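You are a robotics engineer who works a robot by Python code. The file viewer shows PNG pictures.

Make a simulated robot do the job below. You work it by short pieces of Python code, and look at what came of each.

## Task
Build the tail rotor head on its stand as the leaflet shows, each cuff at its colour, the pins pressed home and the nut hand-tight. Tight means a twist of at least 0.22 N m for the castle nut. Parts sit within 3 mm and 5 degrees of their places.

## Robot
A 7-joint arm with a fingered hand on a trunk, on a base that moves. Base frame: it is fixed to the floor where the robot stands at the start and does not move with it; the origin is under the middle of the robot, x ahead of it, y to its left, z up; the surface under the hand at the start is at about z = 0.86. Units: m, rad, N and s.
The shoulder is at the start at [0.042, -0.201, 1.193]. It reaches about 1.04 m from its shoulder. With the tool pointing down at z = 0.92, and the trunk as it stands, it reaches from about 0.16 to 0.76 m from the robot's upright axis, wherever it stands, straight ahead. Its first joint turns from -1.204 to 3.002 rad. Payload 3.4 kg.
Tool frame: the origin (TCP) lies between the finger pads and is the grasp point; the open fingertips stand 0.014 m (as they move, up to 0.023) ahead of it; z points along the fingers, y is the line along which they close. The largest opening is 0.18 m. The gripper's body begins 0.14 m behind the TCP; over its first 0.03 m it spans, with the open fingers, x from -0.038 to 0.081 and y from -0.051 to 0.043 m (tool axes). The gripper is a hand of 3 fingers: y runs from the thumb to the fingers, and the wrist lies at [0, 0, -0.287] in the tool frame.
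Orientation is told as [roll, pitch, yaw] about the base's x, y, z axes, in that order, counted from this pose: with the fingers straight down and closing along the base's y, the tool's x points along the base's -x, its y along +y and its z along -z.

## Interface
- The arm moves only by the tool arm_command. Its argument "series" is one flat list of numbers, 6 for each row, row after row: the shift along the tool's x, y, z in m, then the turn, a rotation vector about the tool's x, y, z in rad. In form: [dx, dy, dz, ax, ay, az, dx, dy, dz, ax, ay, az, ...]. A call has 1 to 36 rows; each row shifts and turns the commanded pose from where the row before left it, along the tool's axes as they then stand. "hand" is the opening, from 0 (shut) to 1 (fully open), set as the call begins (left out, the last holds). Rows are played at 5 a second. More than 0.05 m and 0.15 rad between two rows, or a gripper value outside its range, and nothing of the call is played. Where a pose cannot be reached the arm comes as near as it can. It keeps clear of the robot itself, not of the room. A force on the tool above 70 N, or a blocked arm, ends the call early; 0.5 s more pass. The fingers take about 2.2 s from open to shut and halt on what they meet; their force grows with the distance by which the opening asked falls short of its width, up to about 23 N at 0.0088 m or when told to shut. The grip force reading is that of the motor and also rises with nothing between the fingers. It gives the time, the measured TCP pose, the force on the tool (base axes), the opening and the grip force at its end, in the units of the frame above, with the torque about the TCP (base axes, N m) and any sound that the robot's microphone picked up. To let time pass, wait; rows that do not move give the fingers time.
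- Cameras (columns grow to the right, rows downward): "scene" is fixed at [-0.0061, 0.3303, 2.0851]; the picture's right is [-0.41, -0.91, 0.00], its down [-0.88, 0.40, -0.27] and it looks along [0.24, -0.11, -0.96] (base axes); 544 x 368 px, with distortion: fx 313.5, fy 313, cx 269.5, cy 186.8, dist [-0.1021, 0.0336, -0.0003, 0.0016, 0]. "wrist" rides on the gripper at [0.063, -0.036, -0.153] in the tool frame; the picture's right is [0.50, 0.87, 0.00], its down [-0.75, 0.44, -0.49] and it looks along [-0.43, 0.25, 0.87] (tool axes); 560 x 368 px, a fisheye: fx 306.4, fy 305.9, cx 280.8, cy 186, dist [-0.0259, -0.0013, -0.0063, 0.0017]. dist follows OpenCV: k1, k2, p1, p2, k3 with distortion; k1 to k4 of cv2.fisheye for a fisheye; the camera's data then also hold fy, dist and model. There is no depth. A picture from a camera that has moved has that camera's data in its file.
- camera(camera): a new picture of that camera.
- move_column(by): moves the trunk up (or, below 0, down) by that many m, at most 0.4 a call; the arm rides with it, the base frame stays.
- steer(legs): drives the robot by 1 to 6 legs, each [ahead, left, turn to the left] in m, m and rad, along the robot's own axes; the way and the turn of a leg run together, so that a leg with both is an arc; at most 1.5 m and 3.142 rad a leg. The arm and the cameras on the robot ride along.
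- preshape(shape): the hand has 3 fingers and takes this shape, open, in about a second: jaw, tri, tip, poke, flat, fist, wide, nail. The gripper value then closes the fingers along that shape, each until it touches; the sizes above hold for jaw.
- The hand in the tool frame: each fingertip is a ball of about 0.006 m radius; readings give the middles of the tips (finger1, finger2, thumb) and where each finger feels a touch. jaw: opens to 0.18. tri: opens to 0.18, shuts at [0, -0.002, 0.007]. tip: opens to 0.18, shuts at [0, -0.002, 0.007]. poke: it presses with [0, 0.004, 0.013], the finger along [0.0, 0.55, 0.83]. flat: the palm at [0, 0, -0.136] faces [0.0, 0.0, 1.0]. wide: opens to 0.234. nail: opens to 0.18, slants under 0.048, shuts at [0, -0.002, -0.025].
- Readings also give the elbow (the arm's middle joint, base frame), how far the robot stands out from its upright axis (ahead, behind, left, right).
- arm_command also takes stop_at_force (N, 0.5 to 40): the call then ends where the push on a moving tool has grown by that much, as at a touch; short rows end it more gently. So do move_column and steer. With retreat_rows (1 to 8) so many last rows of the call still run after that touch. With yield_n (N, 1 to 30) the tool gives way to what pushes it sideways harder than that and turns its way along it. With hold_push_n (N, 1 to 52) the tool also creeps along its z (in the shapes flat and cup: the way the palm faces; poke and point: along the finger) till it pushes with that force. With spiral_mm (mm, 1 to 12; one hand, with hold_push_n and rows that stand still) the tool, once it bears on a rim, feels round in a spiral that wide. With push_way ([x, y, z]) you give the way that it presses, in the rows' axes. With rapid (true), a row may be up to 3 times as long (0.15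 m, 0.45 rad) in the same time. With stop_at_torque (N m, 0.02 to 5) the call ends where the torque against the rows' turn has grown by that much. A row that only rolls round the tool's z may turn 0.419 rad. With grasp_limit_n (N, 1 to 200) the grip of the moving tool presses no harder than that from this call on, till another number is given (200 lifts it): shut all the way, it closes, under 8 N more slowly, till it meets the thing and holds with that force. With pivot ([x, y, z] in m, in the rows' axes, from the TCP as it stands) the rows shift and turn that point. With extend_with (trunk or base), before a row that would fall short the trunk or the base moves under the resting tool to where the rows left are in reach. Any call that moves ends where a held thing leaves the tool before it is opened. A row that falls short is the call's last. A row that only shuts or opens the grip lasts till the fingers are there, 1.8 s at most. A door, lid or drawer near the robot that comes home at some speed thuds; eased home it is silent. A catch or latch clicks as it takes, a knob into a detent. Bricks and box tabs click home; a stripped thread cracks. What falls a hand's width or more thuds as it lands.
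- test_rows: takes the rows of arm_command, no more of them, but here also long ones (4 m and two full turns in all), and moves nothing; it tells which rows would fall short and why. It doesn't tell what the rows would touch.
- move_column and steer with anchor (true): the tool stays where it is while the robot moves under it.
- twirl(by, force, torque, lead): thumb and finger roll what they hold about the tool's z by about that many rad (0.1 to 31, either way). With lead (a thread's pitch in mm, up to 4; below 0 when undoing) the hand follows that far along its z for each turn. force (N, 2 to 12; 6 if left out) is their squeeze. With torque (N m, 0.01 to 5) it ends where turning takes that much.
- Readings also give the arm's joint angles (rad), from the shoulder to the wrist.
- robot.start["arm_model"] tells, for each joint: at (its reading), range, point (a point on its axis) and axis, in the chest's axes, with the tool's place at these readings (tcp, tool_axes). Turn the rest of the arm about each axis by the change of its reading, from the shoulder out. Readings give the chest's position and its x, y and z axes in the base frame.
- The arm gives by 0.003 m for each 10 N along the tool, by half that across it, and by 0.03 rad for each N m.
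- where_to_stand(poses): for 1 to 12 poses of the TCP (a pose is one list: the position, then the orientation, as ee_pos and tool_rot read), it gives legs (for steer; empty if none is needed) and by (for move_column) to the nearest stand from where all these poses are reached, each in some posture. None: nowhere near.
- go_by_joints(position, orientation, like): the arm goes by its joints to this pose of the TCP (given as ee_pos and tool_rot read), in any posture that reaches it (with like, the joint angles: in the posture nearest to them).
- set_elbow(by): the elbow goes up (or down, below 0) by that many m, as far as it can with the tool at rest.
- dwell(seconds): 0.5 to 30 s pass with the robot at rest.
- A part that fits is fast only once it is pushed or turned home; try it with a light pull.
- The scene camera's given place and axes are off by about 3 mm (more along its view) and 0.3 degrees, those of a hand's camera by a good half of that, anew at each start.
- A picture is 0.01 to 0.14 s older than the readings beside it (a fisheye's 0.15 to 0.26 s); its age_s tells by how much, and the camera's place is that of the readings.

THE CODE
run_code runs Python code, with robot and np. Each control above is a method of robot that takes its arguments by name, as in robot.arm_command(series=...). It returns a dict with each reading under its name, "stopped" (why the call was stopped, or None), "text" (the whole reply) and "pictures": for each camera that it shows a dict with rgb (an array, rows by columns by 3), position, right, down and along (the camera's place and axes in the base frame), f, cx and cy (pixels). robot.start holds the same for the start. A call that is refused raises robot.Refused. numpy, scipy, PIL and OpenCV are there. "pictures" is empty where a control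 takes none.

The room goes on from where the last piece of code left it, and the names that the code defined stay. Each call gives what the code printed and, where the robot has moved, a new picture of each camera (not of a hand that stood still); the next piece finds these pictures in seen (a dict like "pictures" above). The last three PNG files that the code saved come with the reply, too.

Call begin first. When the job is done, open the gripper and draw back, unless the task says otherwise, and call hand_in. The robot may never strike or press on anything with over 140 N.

Request:
begin()

```text
The code runs in /workdir/runs/start0.
t: 0.0
ee_pos: [0.4432, -0.1128, 1.1739]
tool_rot: [0.003, 0.001, -0.001]
force: [-0.1, 0.0, 0.1]
ft_torque: [-0.04, 0.02, -0.02]
grip_width: 0.1798
gripper_force: 0.1
shape: jaw
fingertips: [[0.0827, 0.0476, 0.007], [-0.0827, 0.048, 0.0068], [-0.0001, -0.0962, 0.007]]
joint angles: [1.958, 0.658, -1.272, 1.703, -1.232, 2.011, 2.731]
elbow: [0.3466, -0.4137, 1.303]
trunk travel left (down, up): [-0.3, 0.242]
robot x, y, heading: [-0.0047, -0.0011, -0.001]
stands out: [0.557, 0.255, 0.237, 0.497]
chest position: [0.026, -0.0033, 1.194]
chest axes: [[0.9972, 0.0003, -0.0753], [0.0, 1.0, 0.0038], [0.0753, -0.0038, 0.9972]]
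at 0 s; pictures: scene, wrist
```

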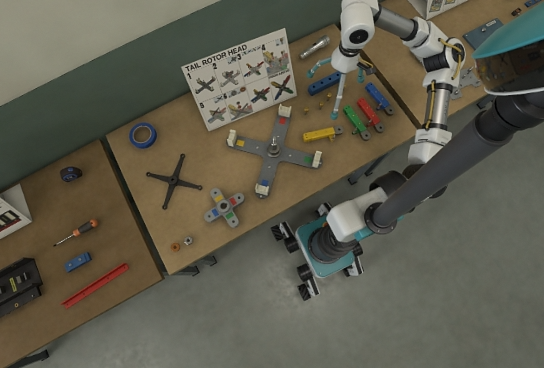

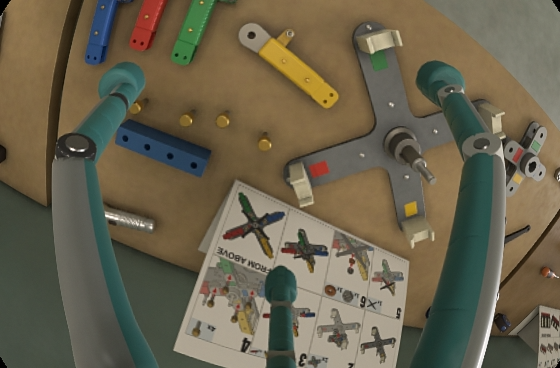

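```python
import cv2, numpy as np, json
from PIL import Image
print(robot.start.keys())
for k,v in robot.start.items():
    if k not in('pictures','text'): print(k,v)
for k,v in robot.start['pictures'].items():
    print(k,{a:(b if a!='rgb' else b.shape) for a,b in v.items()})
def up(img,box=None,s=3,name='a.png'):
    if box: img=img[box[1]:box[3],box[0]:box[2]]
    Image.fromarray(cv2.resize(np.ascontiguousarray(img),None,fx=s,fy=s,interpolation=cv2.INTER_CUBIC)).save(name)
P=robot.start['pictures']
up(P['scene']['rgb'],(120,10,420,280),4,'a.png')
up(P['wrist']['rgb'],None,2.5,'b.png')
```

```text
dict_keys(['stopped', 'text', 't', 'ee_pos', 'tool_rot', 'force', 'ft_torque', 'grip_width', 'gripper_force', 'shape', 'fingertips', 'joint angles', 'elbow', 'trunk travel left (down, up)', 'robot x, y, heading', 'stands out', 'chest position', 'chest axes', 'pictures', 'arm_model'])
stopped None
t 0.0
ee_pos [0.4432, -0.1128, 1.1739]
tool_rot [0.003, 0.001, -0.001]
force [-0.1, 0.0, 0.1]
ft_torque [-0.04, 0.02, -0.02]
grip_width 0.1798
gripper_force 0.1
shape jaw
fingertips [[0.0827, 0.0476, 0.007], [-0.0827, 0.048, 0.0068], [-0.0001, -0.0962, 0.007]]
joint angles [1.958, 0.658, -1.272, 1.703, -1.232, 2.011, 2.731]
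elbow [0.3466, -0.4137, 1.303]
trunk travel left (down, up) [-0.3, 0.242]
robot x, y, heading [-0.0047, -0.0011, -0.001]
stands out [0.557, 0.255, 0.237, 0.497]
chest position [0.026, -0.0033, 1.194]
chest axes [[0.9972, 0.0003, -0.0753], [0.0, 1.0, 0.0038], [0.0753, -0.0038, 0.9972]]
arm_model {'at': [1.95843, 0.65799, -1.27287, 1.70362, -1.2315, 2.0101, 2.73074], 'range': [[-1.15192, 2.96706], [-0.40143, 2.56563], [-2.56563, 2.56563], [0.03491, 2.51327], [-2.86234, 2.86234], [-2.00713, 2.00713], [-3.00197, 3.00197]], 'point': [[0.016, -0.1215, 0.0008], [0.016, -0.1965, 0.0011], [0.1004, -0.2669, 0.0362], [0.3112, -0.4071, 0.1338], [0.3736, -0.3287, 0.1964], [0.3922, -0.1011, 0.2994], [0.3965, -0.1015, 0.2445]], 'axis': [[-0.0003, -1.0, 0.0038], [0.3811, -0.0036, -0.9245], [0.7313, -0.6106, 0.3038], [-0.5303, -0.229, 0.8163], [0.3282, 0.8323, 0.4467], [-0.9137, 0.3998, -0.0736], [0.0775, -0.0065, -0.997]], 'slides': [False, False, False, False, False, False, False], 'tcp': [0.4145, -0.103, 0.013], 'tool_axes': [[-0.997, 0.0004, -0.0775], [0.0009, 1.0, -0.0065], [0.0775, -0.0065, -0.997]]}
scene {'position': array([-0.0061,  0.3303,  2.0851]), 'right': array([-0.4129, -0.9108,  0.    ]), 'down': array([-0.8778,  0.3979, -0.2668]), 'along': array([ 0.243 , -0.1101, -0.9638]), 'f': 313.5, 'cx': 269.5, 'cy': 186.8, 'fy': 313.0, 'dist': array([-0.1021,  0.0336, -0.0003,  0.0016,  0.    ]), 'model': 'radial', 'age_s': 0.022, 'rgb': (368, 544, 3)}
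wrist {'position': array([ 0.3808, -0.1492,  1.3255]), 'right': array([-5.006e-01,  8.656e-01,  8.000e-04]), 'down': array([0.754 , 0.4357, 0.4915]), 'along': array([ 0.4252,  0.2467, -0.8708]), 'f': 306.4, 'cx': 280.8, 'cy': 186.0, 'fy': 305.9, 'dist': array([-0.0259, -0.0013, -0.0063,  0.0017]), 'model': 'fisheye', 'age_s': 0.187, 'rgb': (368, 560, 3)}
at 0 s; pictures: a.png, b.png
```

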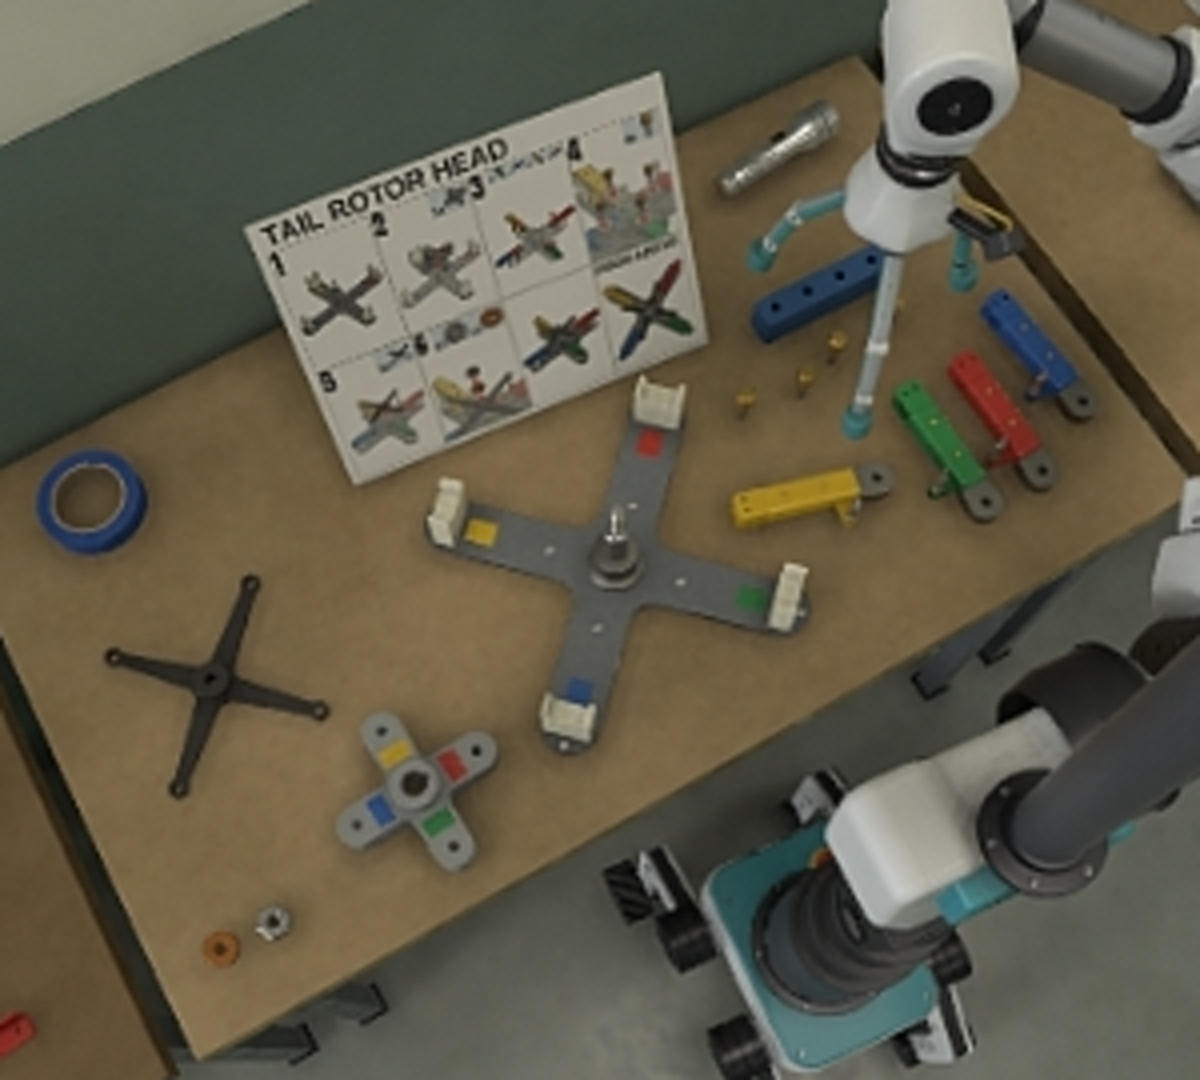

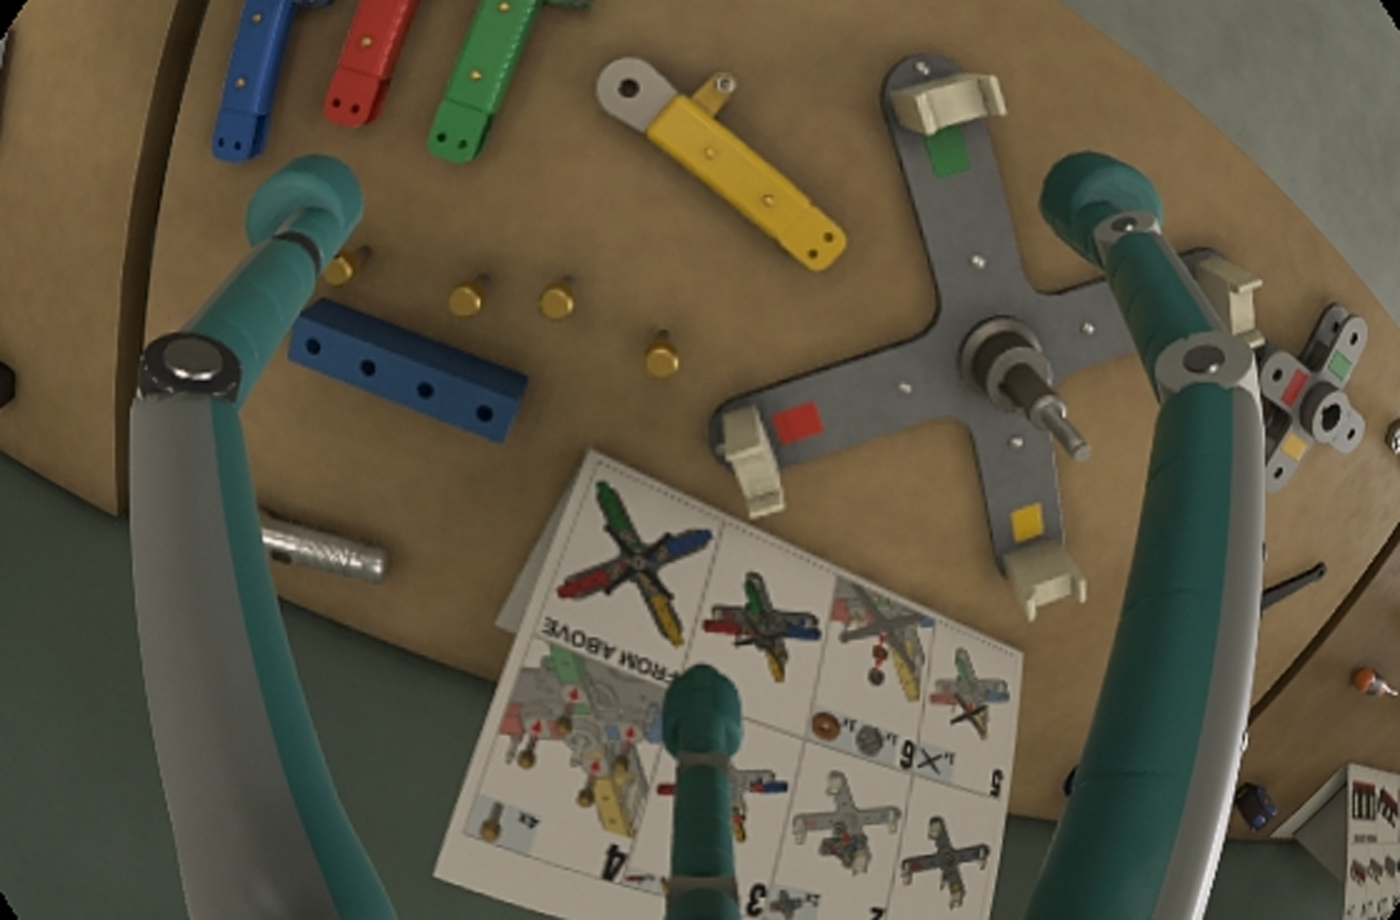

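```python
from scipy.spatial.transform import Rotation as Rot
import time
R0=np.diag([-1.,1,-1])
S={'last':robot.start}
def Rof(rpy): return Rot.from_euler('xyz',rpy).as_matrix()@R0
def rpyof(R): return Rot.from_matrix(R@R0.T).as_euler('xyz')
def pose(r=None):
    r=r or S['last']; return np.array(r['ee_pos']),Rof(r['tool_rot'])
def camR(c): return np.array([c['right'],c['down'],c['along']])
def Kof(c): return np.array([[c['f'],0,c['cx']],[0,c['fy'],c['cy']],[0,0,1.]])
def ray(c,uv):
    p=np.array(uv,float).reshape(-1,1,2)
    if c['model']=='fisheye': n=cv2.fisheye.undistortPoints(p,Kof(c),np.array(c['dist'],float))
    else: n=cv2.undistortPoints(p,Kof(c),np.array(c['dist'],float))
    n=n.reshape(-1,2); d=np.c_[n,np.ones(len(n))]@camR(c)
    d/=np.linalg.norm(d,axis=1)[:,None]
    return d if np.ndim(uv)>1 else d[0]
def onz(c,uv,z):
    d=ray(c,uv); o=np.array(c['position'])
    return o+d*((z-o[2])/d[...,2])[...,None]
def proj(c,X):
    X=np.array(X,float); one=X.ndim==1
    q=(X.reshape(-1,3)-c['position'])@camR(c).T
    if c['model']=='fisheye':
        r=np.hypot(q[:,0],q[:,1])+1e-12; th=np.arctan2(r,q[:,2]); k=c['dist']
        td=th*(1+k[0]*th**2+k[1]*th**4+k[2]*th**6+k[3]*th**8)
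        uv=np.c_[c['f']*td*q[:,0]/r+c['cx'],c['fy']*td*q[:,1]/r+c['cy']]
    else:
        uv=cv2.projectPoints(q,np.zeros(3),np.zeros(3),Kof(c),np.array(c['dist'],float))[0].reshape(-1,2)
    return uv[0] if one else uv
def tri(obs):
    A=np.zeros((3,3));b=np.zeros(3)
    for c,uv in obs:
        d=ray(c,uv);M=np.eye(3)-np.outer(d,d);A+=M;b+=M@c['position']
    X=np.linalg.solve(A,b)
    return X,[np.round(proj(c,X)-uv,1) for c,uv in obs]
np.set_printoptions(precision=4,suppress=True,linewidth=150)
sc=P['scene'];w0=P['wrist']
def s4(x,y): return (120+(x+.5)/4-.5,10+(y+.5)/4-.5)
def w25(x,y): return ((x+.5)/2.5-.5,(y+.5)/2.5-.5)
for n,a,b in [('red patch',(650,443),(797,422)),('green',(750,598),(947,152)),('yellow',(482,532),(1027,522)),('mast top',(617,510),(1082,452)),('pin1',(745,400),(661,360)),('pin2',(805,377),(556,301)),('pin3',(836,342),(465,299)),('yel hole',(876,479),(629,88)),('leaf BR',(707,344),(590,449)),('leaf BL',(355,484),(1023,654)),('leaf TR',(660,72),(434,876)),('hub',(415,785),(1330,418))]:
    print(n,*tri([(sc,s4(*a)),(w0,w25(*b))]))
for n,a in [('spider',(211,679)),('nut',(273,921)),('washer',(221,948)),('tape',(92,500)),('gh',(984,502)),('rh',(1041,470)),('bh',(1081,401)),('corner',(198,1058)),('corner',(1180,500)),('corner',(860,58)),('blue patch',(579,690))]:
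    print(n,onz(sc,s4(*a),0.865))
```

```text
red patch [0.5463 0.0191 0.8674] [array([0.3, 0.5]), array([-0.5,  1.4])]
green [ 0.3427 -0.0002  0.8695] [array([0.4, 0.3]), array([-0. ,  1.3])]
yellow [0.5254 0.2238 0.8667] [array([0.3, 0.5]), array([-0.5,  1.3])]
mast top [0.4336 0.1114 1.0036] [array([0.4, 0.6]), array([-0.6,  1.9])]
pin1 [ 0.539  -0.0863  0.8989] [array([0. , 0.1]), array([-0.1,  0.2])]
pin2 [ 0.5377 -0.1582  0.8973] [array([0.1, 0.2]), array([-0.2,  0.7])]
pin3 [ 0.5626 -0.2087  0.8973] [array([0.1, 0.2]), array([-0.2,  0.6])]
yel hole [ 0.4084 -0.1813  0.8741] [array([0.2, 0.1]), array([0.1, 0.7])]
leaf BR [ 0.636  -0.092   0.8613] [array([0. , 0.2]), array([-0.2,  0.5])]
leaf BL [0.6335 0.3263 0.8654] [array([0.3, 0.7]), array([-0.7,  1.4])]
leaf TR [ 0.7862 -0.0907  1.1229] [array([-0.2,  0.5]), array([-1.1,  0.5])]
hub [0.2932 0.3883 0.9075] [array([0.3, 0.3]), array([-0.2,  0.7])]
spider [0.4952 0.5415 0.865 ]
nut [0.2371 0.5696 0.865 ]
washer [0.2333 0.6259 0.865 ]
tape [0.7418 0.5943 0.865 ]
gh [ 0.3411 -0.2785  0.865 ]
rh [ 0.3489 -0.3549  0.865 ]
bh [ 0.4039 -0.4395  0.865 ]
corner [0.1443 0.6832 0.865 ]
corner [ 0.256  -0.4783  0.865 ]
corner [ 0.9223 -0.4387  0.865 ]
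blue patch [0.328  0.2017 0.865 ]
at 0 s; pictures: none, as the robot has not moved
```

```python
def rows_to(p0,Ra,p1,Rb,step=0.04,astep=0.12,n=None):
    p0=np.array(p0,float);p1=np.array(p1,float)
    rv=Rot.from_matrix(Ra.T@Rb).as_rotvec()
    if n is None: n=max(1,int(np.ceil(np.linalg.norm(p1-p0)/step)),int(np.ceil(np.linalg.norm(rv)/astep)))
    rows=[];R=Ra.copy();dR=Rot.from_rotvec(rv/n).as_matrix()
    for i in range(n):
        rows.append(np.r_[R.T@((p1-p0)/n),rv/n]);R=R@dR
    return rows
def flat(rows): return [float(x) for r in rows for x in r]
def brief(r):
    print('t',r['t'],'pos',r['ee_pos'],'rot',r['tool_rot'],'F',r['force'],'T',r['ft_torque'],'w',r['grip_width'],'gf',r['gripper_force'],'stop',r['stopped'])
    known=('t:','ee_pos','tool_rot','force:','ft_torque','grip_width','gripper_force','shape','fingertips','joint angles','elbow','trunk travel','robot x','stands out','chest','at ')
    for l in r['text'].split('\n'):
        if l.strip() and not l.startswith(known): print('   |',l)
def do(fn,quiet=False,**k):
    r=getattr(robot,fn)(**k)
    if 'ee_pos' in r: S['last']=r
    if not quiet or r.get('stopped'): brief(r)
    return r
def play(rows,**k):
    while rows:
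        r=do('arm_command',series=flat(rows[:36]),**k); rows=rows[36:]
        if r['stopped']: break
    return r
def test(p,R):
    p0,Ra=pose(); rows=rows_to(p0,Ra,p,R)
    t=robot.test_rows(series=flat(rows[:36])); print(t['text']); return t
def move(p,R=None,step=0.04,astep=0.12,**k):
    p0,Ra=pose()
    if R is None:R=Ra
    return play(rows_to(p0,Ra,p,R,step,astep),**k)
def Rdown(yaw_deg): return Rof([0,0,np.radians(yaw_deg)])
PC={}
def snap(name,cam='wrist'):
    r=robot.camera(camera=cam); c=r['pictures'][cam]; c=dict(c); c['pose']=pose(); c['tips']=S['last']['fingertips']; PC[name]=c; return c
camT=np.array([0.063,-0.036,-0.153])
Rv=Rot.from_euler('y',-30,degrees=True).as_matrix()@Rdown(-30)
print(Rv@np.array([-0.43,0.25,0.87]))
pv=np.array([0.46,0.117,1.17])-Rv@camT
print(pv)
t=test(pv,Rv); print(t.keys())
```

```text
[ 0.8658  0.0015 -0.5047]
[0.5993 0.1167 1.0738]
would fall short: row 8 (row 8: joint 3, 7 at its end (1 is at the shoulder); short by 0.024 m and 0.07 rad; another posture of the arm reaches the last pose; with extend_with the robot looks for a place from which the rows are in reach)
fingertips at the last pose, as now bent (base frame): [[0.56, 0.201, 1.043], [0.685, 0.119, 1.115], [0.56, 0.035, 1.043]]
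dict_keys(['stopped', 'text', 'would fall short', 'fingertips at the last pose, as now bent (base frame)', 'pictures'])
at 0 s; pictures: scene, wrist
```

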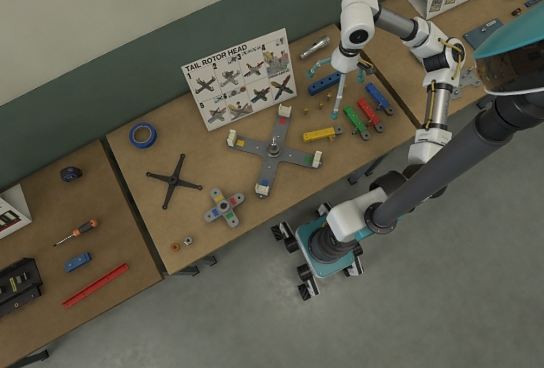

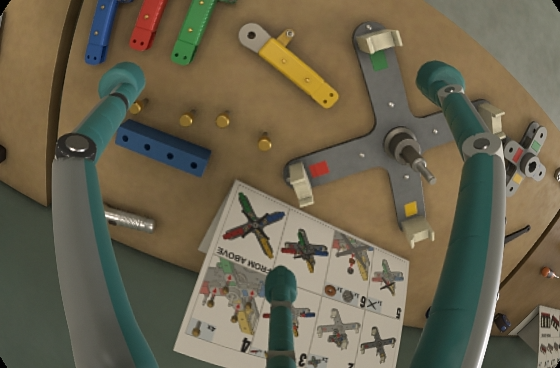

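```python
AM=robot.start['arm_model']
def fk(q,r=None,full=False):
    r=r or S['last']
    C=np.array(r['chest axes']).T; cp=np.array(r['chest position'])
    Rm=np.eye(3);tm=np.zeros(3);pts=[];axs=[]
    for i in range(7):
        a=np.array(AM['axis'][i]);a=a/np.linalg.norm(a);p=np.array(AM['point'][i])
        pts.append(cp+C@(Rm@p+tm));axs.append(C@Rm@a)
        Ri=Rot.from_rotvec(a*(q[i]-AM['at'][i])).as_matrix()
        tm=Rm@(p-Ri@p)+tm;Rm=Rm@Ri
    p=cp+C@(Rm@np.array(AM['tcp'])+tm);R=C@Rm@np.array(AM['tool_axes']).T
    return (p,R,np.array(pts),np.array(axs)) if full else (p,R)
print(fk(S['last']['joint angles'],full=True))
alongT=np.array([-0.43,0.25,0.87]);alongT/=np.linalg.norm(alongT)
for roll in (-90,-60,-30,30,60,90):
    Rr=Rot.from_rotvec(Rv@alongT*np.radians(roll)).as_matrix()@Rv
    pv=np.array([0.45,0.117,1.17])-Rr@camT
    print(roll,pv,Rr[:,2]);test(pv,Rr)
```

```text
(array([ 0.4405, -0.1064,  1.1755]), array([[-1.    ,  0.0012,  0.0022],
       [ 0.0012,  1.    , -0.0027],
       [-0.0022, -0.0028, -1.0001]]), array([[ 0.042 , -0.1248,  1.1931],
       [ 0.042 , -0.1998,  1.1931],
       [ 0.1289, -0.2703,  1.2215],
       [ 0.3464, -0.4108,  1.3023],
       [ 0.4134, -0.3327,  1.3604],
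       [ 0.4398, -0.1056,  1.4628],
       [ 0.4399, -0.1058,  1.4077]]), array([[-0.    , -1.    ,  0.    ],
       [ 0.31  ,  0.    , -0.9508],
       [ 0.7523, -0.6116,  0.2452],
       [-0.4674, -0.2329,  0.8529],
       [ 0.3612,  0.8302,  0.4247],
       [-0.9164,  0.4003, -0.0031],
       [ 0.0022, -0.0027, -1.    ]]))
-90 [0.5962 0.1043 1.0855] [ 0.7513 -0.495  -0.4365]
every row is in reach
fingertips at the last pose, as now bent (base frame): [[0.538, 0.061, 1.022], [0.641, 0.186, 1.058], [0.622, 0.061, 1.166]]
-60 [0.5929 0.1058 1.0798] [ 0.6261 -0.4292 -0.651 ]
every row is in reach
fingertips at the last pose, as now bent (base frame): [[0.529, 0.11, 1.006], [0.658, 0.177, 1.086], [0.602, 0.027, 1.131]]
-30 [0.5904 0.1103 1.0755] [ 0.5341 -0.248  -0.8082]
every row is in reach
fingertips at the last pose, as now bent (base frame): [[0.534, 0.161, 1.014], [0.67, 0.152, 1.107], [0.575, 0.018, 1.086]]
30 [0.5901 0.1232 1.075 ] [ 0.5328  0.2483 -0.809 ]
would fall short: row 8, 9, 10 (row 8: joint 3, 7 at its end (1 is at the shoulder); short by 0.02 m and 0.087 rad; another posture of the arm reaches the last pose; with extend_with the robot looks for a place from which the rows are in reach)
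fingertips at the last pose, as now bent (base frame): [[0.575, 0.22, 1.085], [0.67, 0.085, 1.107], [0.533, 0.076, 1.014]]
60 [0.5923 0.1282 1.0789] [ 0.6239  0.4305 -0.6523]
would fall short: row 9, 10, 11, 12, 13 (row 9: joint 3, 7 at its end (1 is at the shoulder); short by 0.023 m and 0.122 rad; another posture of the arm reaches the last pose; with extend_with the robot looks for a place from which the rows are in reach)
fingertips at the last pose, as now bent (base frame): [[0.601, 0.211, 1.129], [0.658, 0.061, 1.086], [0.529, 0.127, 1.005]]
90 [0.5956 0.1302 1.0845] [ 0.7487  0.4976 -0.438 ]
would fall short: row 10, 11, 12, 13, 14, 15, 16, 17 (row 10: joint 3, 7 at its end (1 is at the shoulder); short by 0.012 m and 0.105 rad; another posture of the arm reaches the last pose; with extend_with the robot looks for a place from which the rows are in reach)
fingertips at the last pose, as now bent (base frame): [[0.622, 0.177, 1.164], [0.641, 0.052, 1.057], [0.538, 0.177, 1.02]]
at 0 s; pictures: scene, wrist
```

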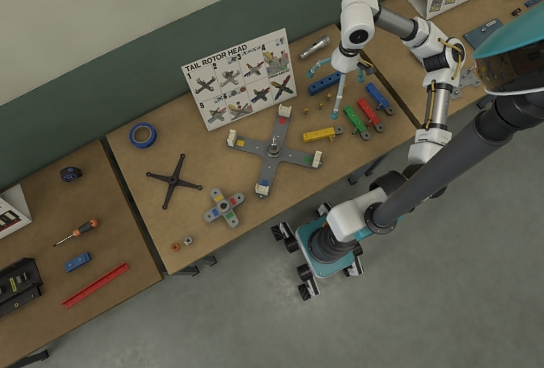

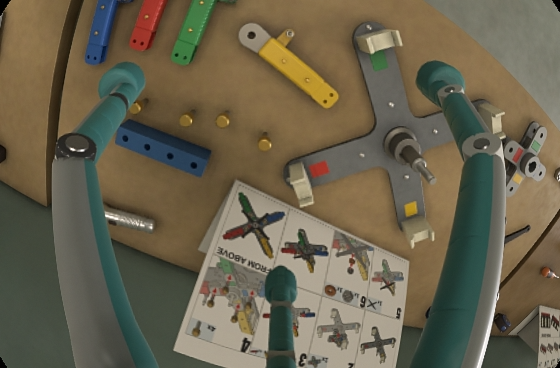

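```python
Rr=Rot.from_rotvec(Rv@alongT*np.radians(-30)).as_matrix()@Rv
pv=np.array([0.45,0.117,1.17])-Rr@camT
move(pv,Rr)
do('dwell',seconds=0.5,quiet=True)
def rect(c,O,ex,ey,w,h,res,name=None):
    xs=np.arange(int(w/res))*res;ys=np.arange(int(h/res))*res
    X=O+xs[None,:,None]*np.array(ex)+ys[:,None,None]*np.array(ey)
    uv=proj(c,X.reshape(-1,3)).reshape(len(ys),len(xs),2).astype(np.float32)
    im=cv2.remap(c['rgb'],uv[...,0],uv[...,1],cv2.INTER_CUBIC)
    if name:Image.fromarray(im).save(name)
    return im
LO=np.array([0.786,0.33,1.123]);Lx=np.array([0,-1.,0]);Ly=np.array([-0.5,0,-0.866])
c=snap('L0'); rect(c,LO,Lx,Ly,0.43,0.31,0.0003,'a.png');
```

```text
t 3.1 pos [0.591, 0.1184, 1.0724] rot [-0.22, -0.595, -0.067] F [-0.4, 0.0, 0.6] T [-0.03, 0.03, 0.0] w 0.1798 gf 0.1 stop None
   | joints allow a turn about the tool's z of: [0.0, -5.934]
at 4 s; pictures: scene, wrist, a.png
```

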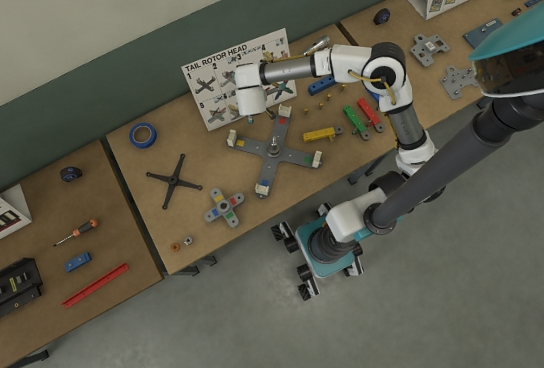

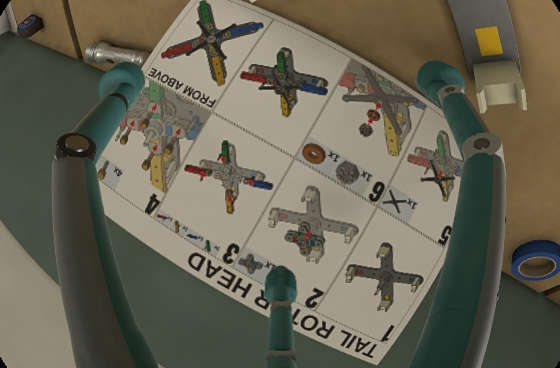

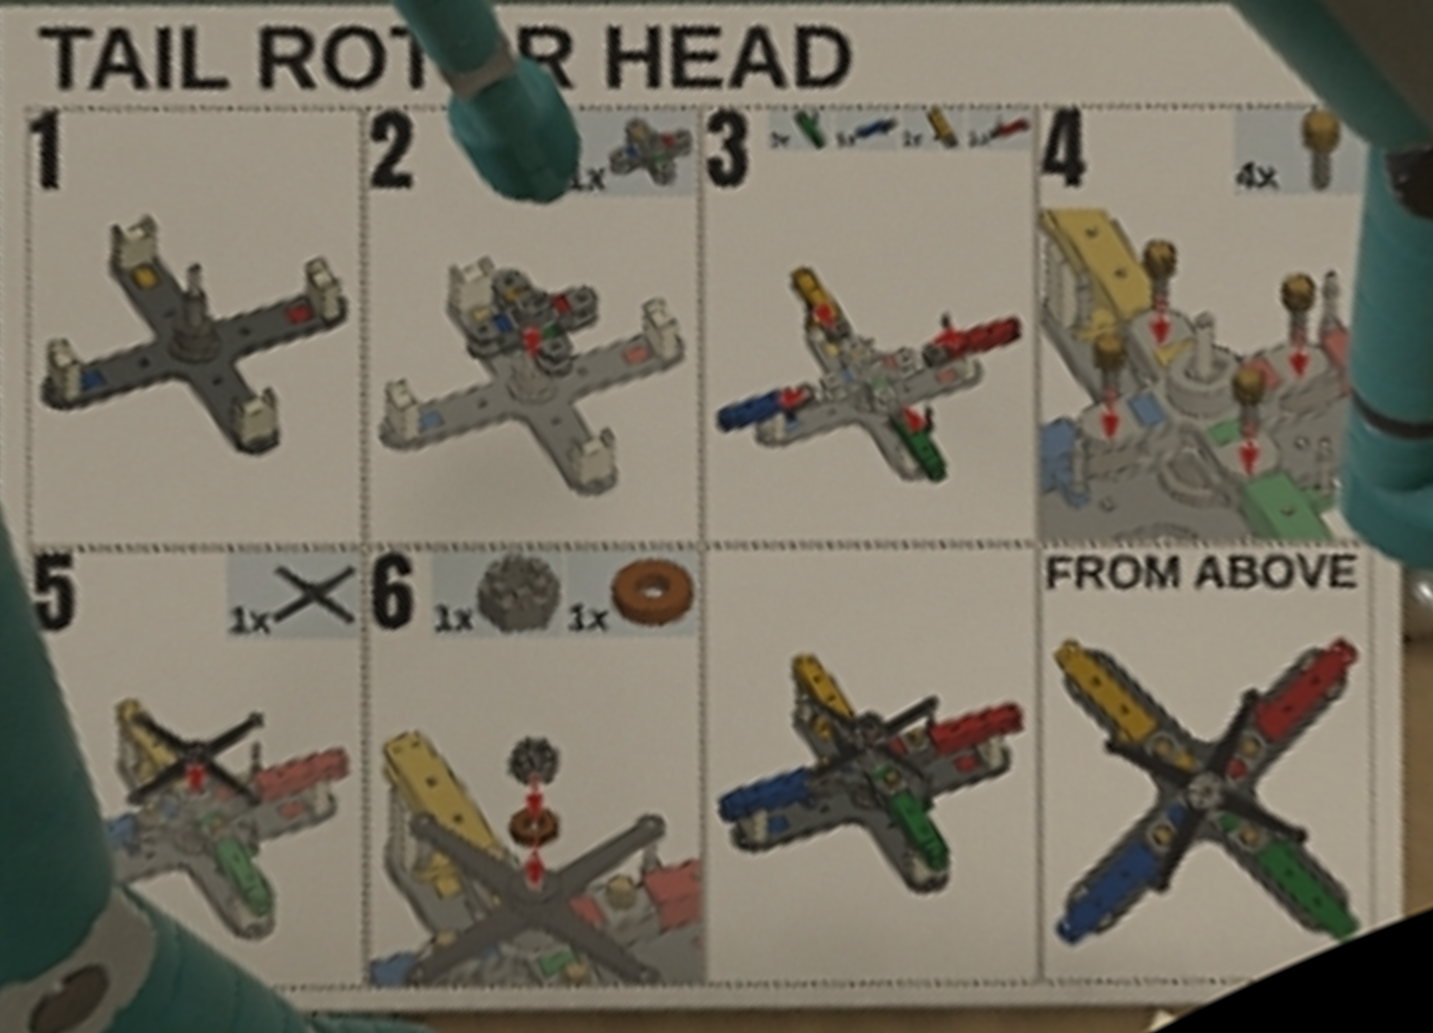

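```python
p,R=pose()
nL=np.array([-0.866,0,0.5])
def tipsW(p,R): return p+np.array(S['last']['fingertips'])@R.T
ims=[]
for nm,d in [('L1',np.array([0,-0.11,0])-0.045*nL),('L2',np.array([0,-0.11,0])-0.045*nL+0.05*Ly)]:
    pp=p+d
    tw=tipsW(pp,R);print(tw,(tw-LO)@nL)
    move(pp,R);do('dwell',seconds=0.5,quiet=True);c=snap(nm)
rect(PC['L1'],LO+0.2*Lx+0.02*Ly,Lx,Ly,0.22,0.15,0.00016,'a.png');
rect(PC['L2'],LO+0.2*Lx+0.15*Ly,Lx,Ly,0.22,0.15,0.00016,'b.png');
```

```text
[[ 0.5751  0.0539  0.9892]
 [ 0.7116  0.0449  1.0821]
 [ 0.6166 -0.0898  1.0611]] [0.1157 0.044  0.1157]
t 5.7 pos [0.6269, 0.0002, 1.052] rot [-0.215, -0.596, -0.069] F [0.3, -0.5, -0.1] T [0.03, 0.02, -0.01] w 0.1798 gf 0.1 stop None
   | joints allow a turn about the tool's z of: [0.0, -5.934]
[[ 0.5501  0.0539  0.9459]
 [ 0.6866  0.0449  1.0388]
 [ 0.5916 -0.0898  1.0178]] [0.1157 0.044  0.1157]
t 7.4 pos [0.608, 0.0028, 1.0096] rot [-0.21, -0.584, -0.071] F [-0.2, -0.3, -0.5] T [0.06, 0.01, 0.05] w 0.1798 gf 0.0 stop None
   | joints allow a turn about the tool's z of: [0.0, -6.109]
at 8 s; pictures: scene, wrist, a.png, b.png
```

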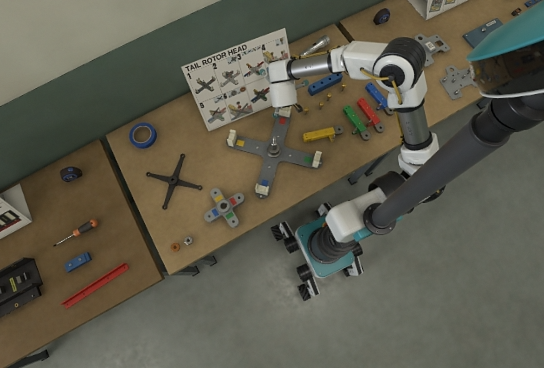

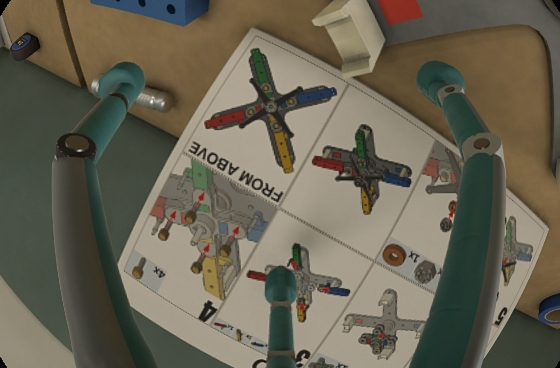

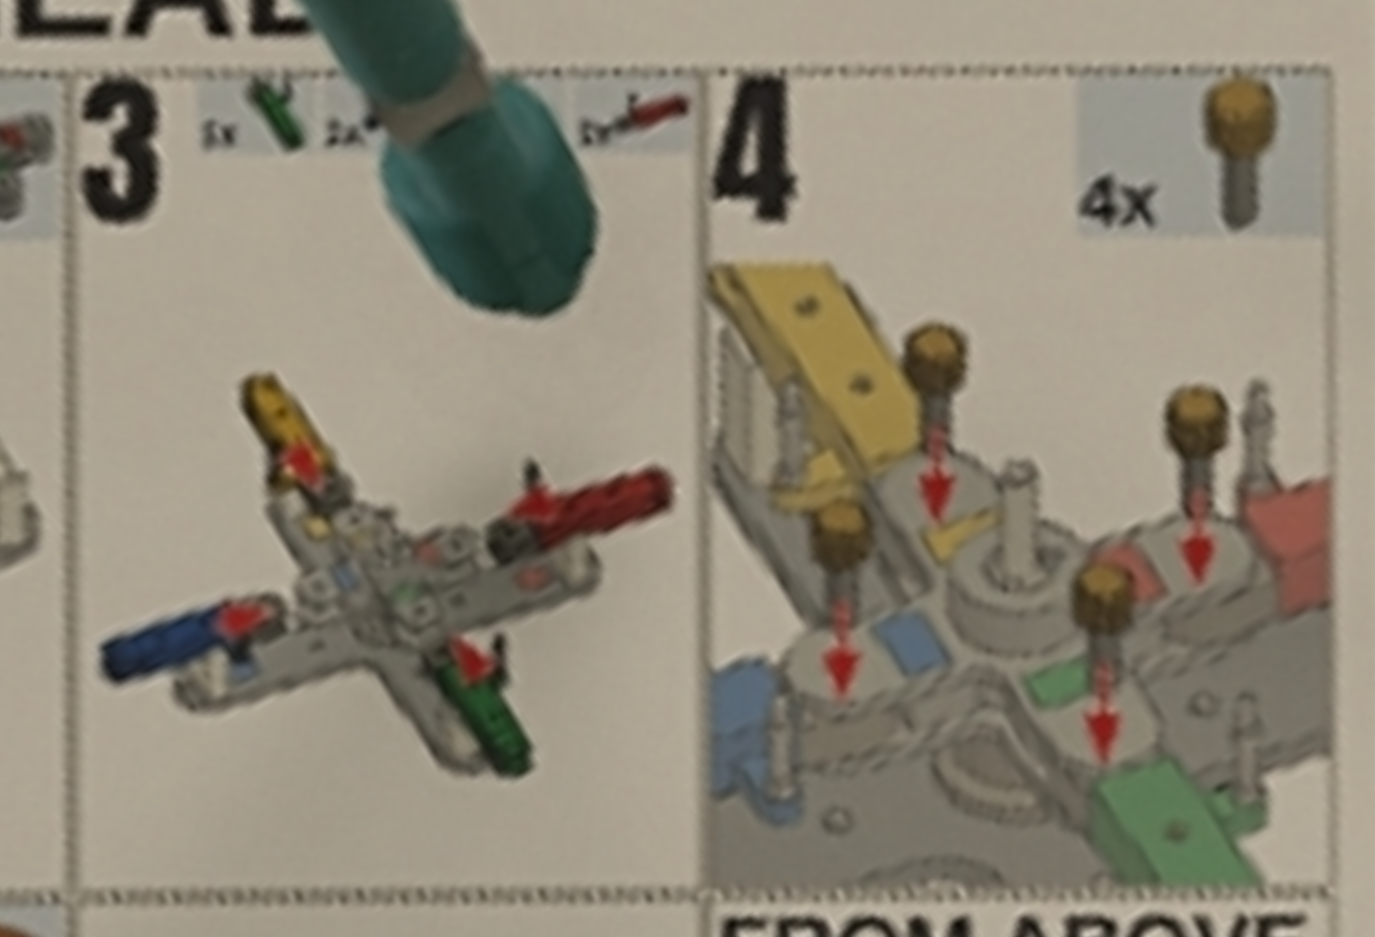

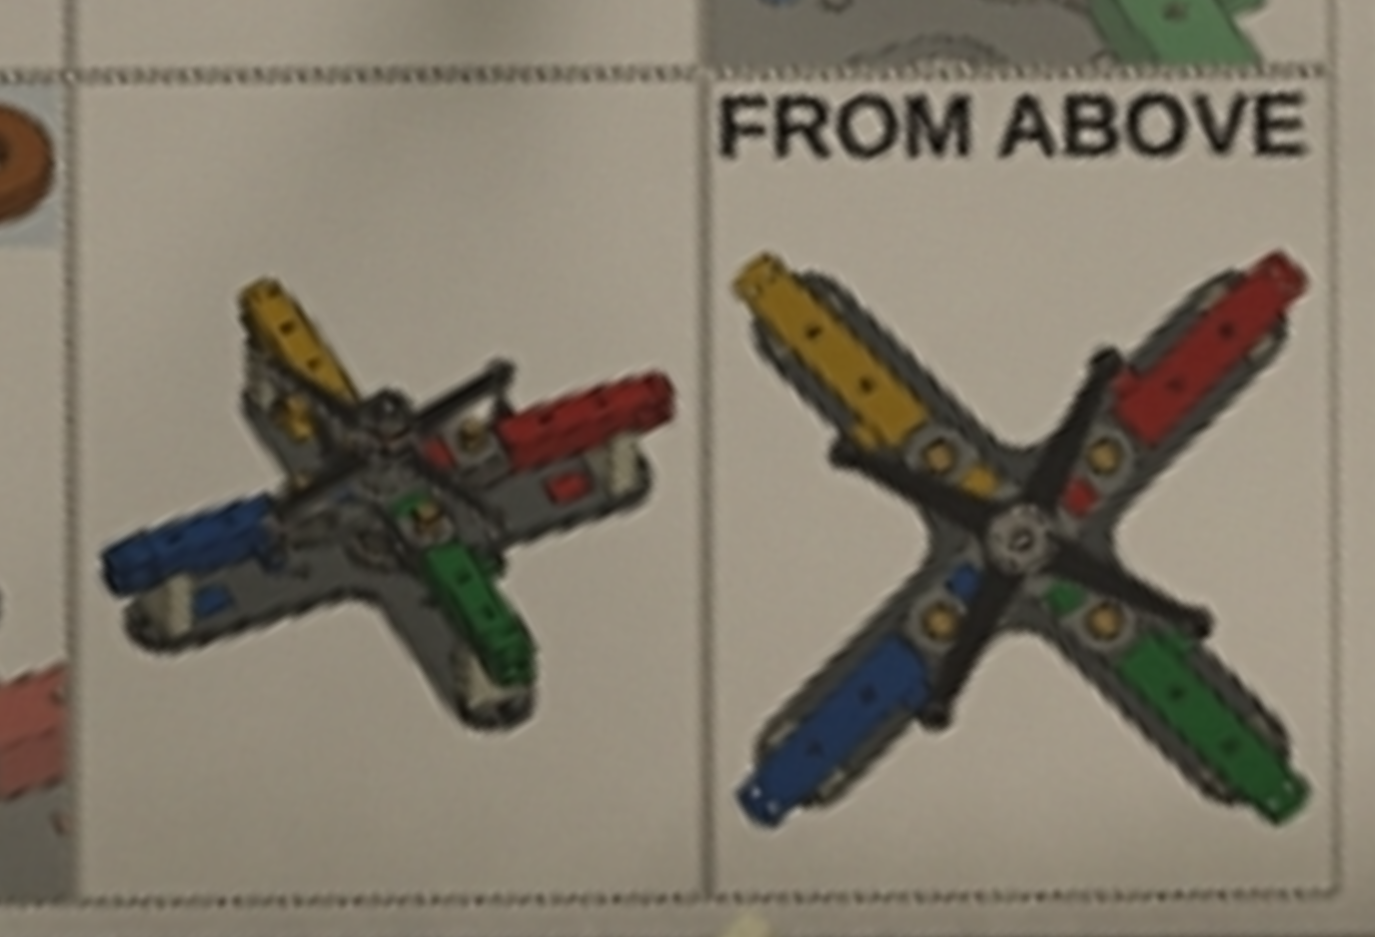

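```python
p,R=pose()
move(p+np.array([-0.06,0,0.09]),R)
print(S['last']['joint angles'])
test([0.46,0.10,1.08],Rdown(45))
r=move([0.46,0.10,1.09],Rdown(45));print(r['joint angles'],r['elbow'])
do('dwell',seconds=0.5,quiet=True);c=snap('s45');up(c['rgb'],None,2.5,'a.png')
```

```text
t 10.0 pos [0.5454, 0.0073, 1.0966] rot [-0.219, -0.598, -0.065] F [0.0, 0.1, -0.1] T [0.02, -0.01, 0.0] w 0.1798 gf 0.0 stop None
   | joints allow a turn about the tool's z of: [0.0, -6.109]
[2.765, -0.021, -2.395, 1.792, -1.089, 0.993, 2.998]
every row is in reach
fingertips at the last pose, as now bent (base frame): [[0.368, 0.075, 1.072], [0.486, 0.192, 1.072], [0.529, 0.032, 1.072]]
t 12.7 pos [0.4615, 0.0995, 1.0892] rot [0.002, -0.003, 0.784] F [0.1, -0.5, 0.2] T [0.03, 0.02, -0.01] w 0.1798 gf 0.1 stop None
   | joints allow a turn about the tool's z of: [1.571, -5.061]
[2.337, 0.169, -1.998, 1.531, -0.864, 1.37, 1.922] [0.3448, -0.2371, 1.4275]
at 13 s; pictures: scene, wrist, a.png
```

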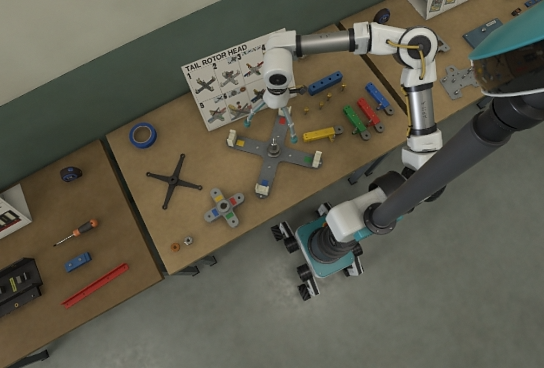

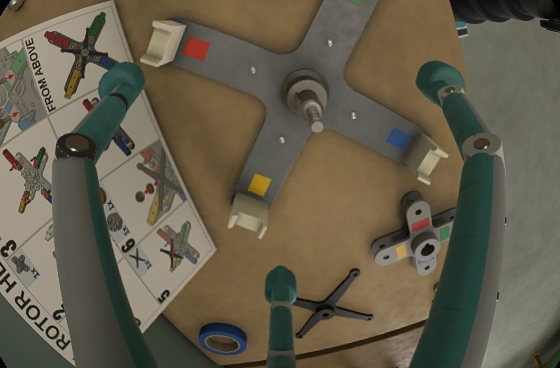

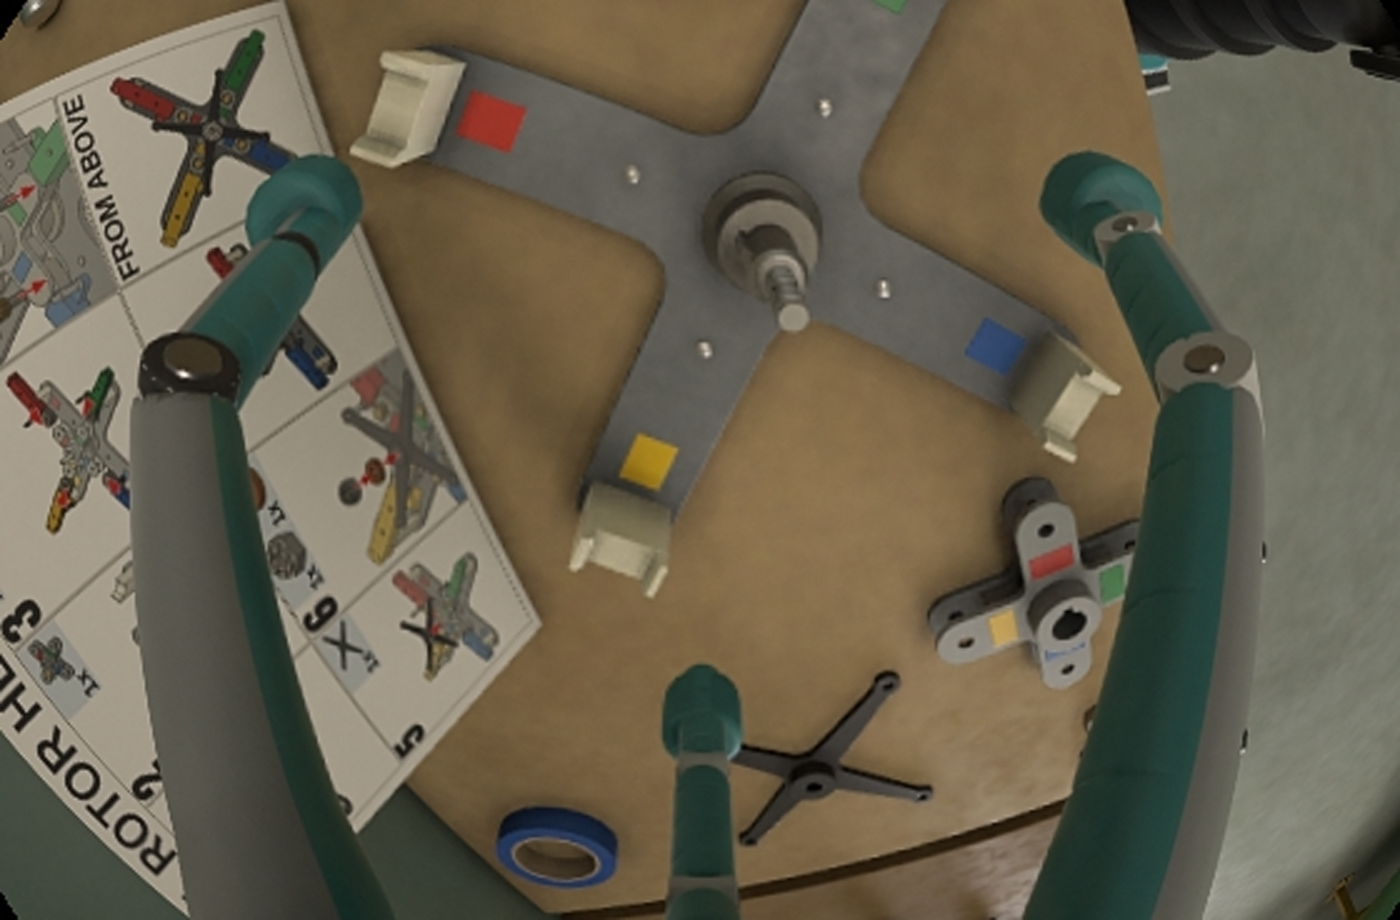

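```python
mast=np.array([0.434,0.111])
def camdir(yaw): a=np.radians(yaw+30); return np.array([np.cos(a),np.sin(a)])
def rollmove(p,yaw,**k):
    # tool down; shortest turn; big roll steps in place are split as usual
    return move(p,Rdown(yaw),astep=0.145,**k)
for yaw in (15,75,135,195,255,315):
    xy=mast-0.045*camdir(yaw)
    r=rollmove([*xy,1.045],yaw)
    do('dwell',seconds=0.5,quiet=True);snap('m%d'%yaw)
def sheet(names,cols=2,s=1.3,box=None,name='a.png'):
    ims=[]
    for n in names:
        im=PC[n]['rgb'] if isinstance(n,str) else n
        if box: im=im[box[1]:box[3],box[0]:box[2]]
        ims.append(cv2.resize(np.ascontiguousarray(im),None,fx=s,fy=s,interpolation=cv2.INTER_CUBIC))
    while len(ims)%cols: ims.append(np.zeros_like(ims[0]))
    Image.fromarray(np.vstack([np.hstack(ims[i:i+cols]) for i in range(0,len(ims),cols)])).save(name)
sheet(['m%d'%y for y in (15,75,135,195,255,315)])
```

```text
t 14.5 pos [0.4023, 0.0797, 1.0453] rot [-0.003, -0.001, 0.261] F [0.0, -0.1, -0.6] T [0.01, 0.01, 0.01] w 0.1798 gf 0.1 stop None
   | joints allow a turn about the tool's z of: [0.873, -5.76]
t 17.3 pos [0.4447, 0.0664, 1.0452] rot [-0.001, -0.003, 1.309] F [0.0, 0.0, -0.4] T [0.02, 0.01, 0.0] w 0.1798 gf 0.1 stop None
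   | joints allow a turn about the tool's z of: [1.92, -4.538]
t 19.9 pos [0.4778, 0.0995, 1.0462] rot [0.0, 0.001, 2.354] F [-0.8, 0.5, -0.9] T [0.0, -0.02, 0.02] w 0.1798 gf 0.2 stop None
   | joints allow a turn about the tool's z of: [2.967, -3.491]
t 22.6 pos [0.4678, 0.143, 1.0448] rot [-0.002, -0.004, -2.881] F [0.2, 0.9, 0.1] T [0.01, -0.01, 0.0] w 0.1798 gf 0.2 stop None
   | joints allow a turn about the tool's z of: [4.014, -2.443]
t 25.4 pos [0.421, 0.1549, 1.0442] rot [-0.001, -0.001, -1.828] F [-0.4, -0.2, -0.3] T [-0.01, -0.03, -0.03] w 0.1798 gf 0.0 stop None
   | joints allow a turn about the tool's z of: [5.236, -1.571]
t 28.0 pos [0.3907, 0.1227, 1.044] rot [0.008, -0.003, -0.785] F [0.1, 0.1, 1.3] T [0.04, -0.01, -0.01] w 0.1798 gf 0.1 stop None
   | joints allow a turn about the tool's z of: [6.283, -0.524]
at 28 s; pictures: scene, wrist, a.png
```

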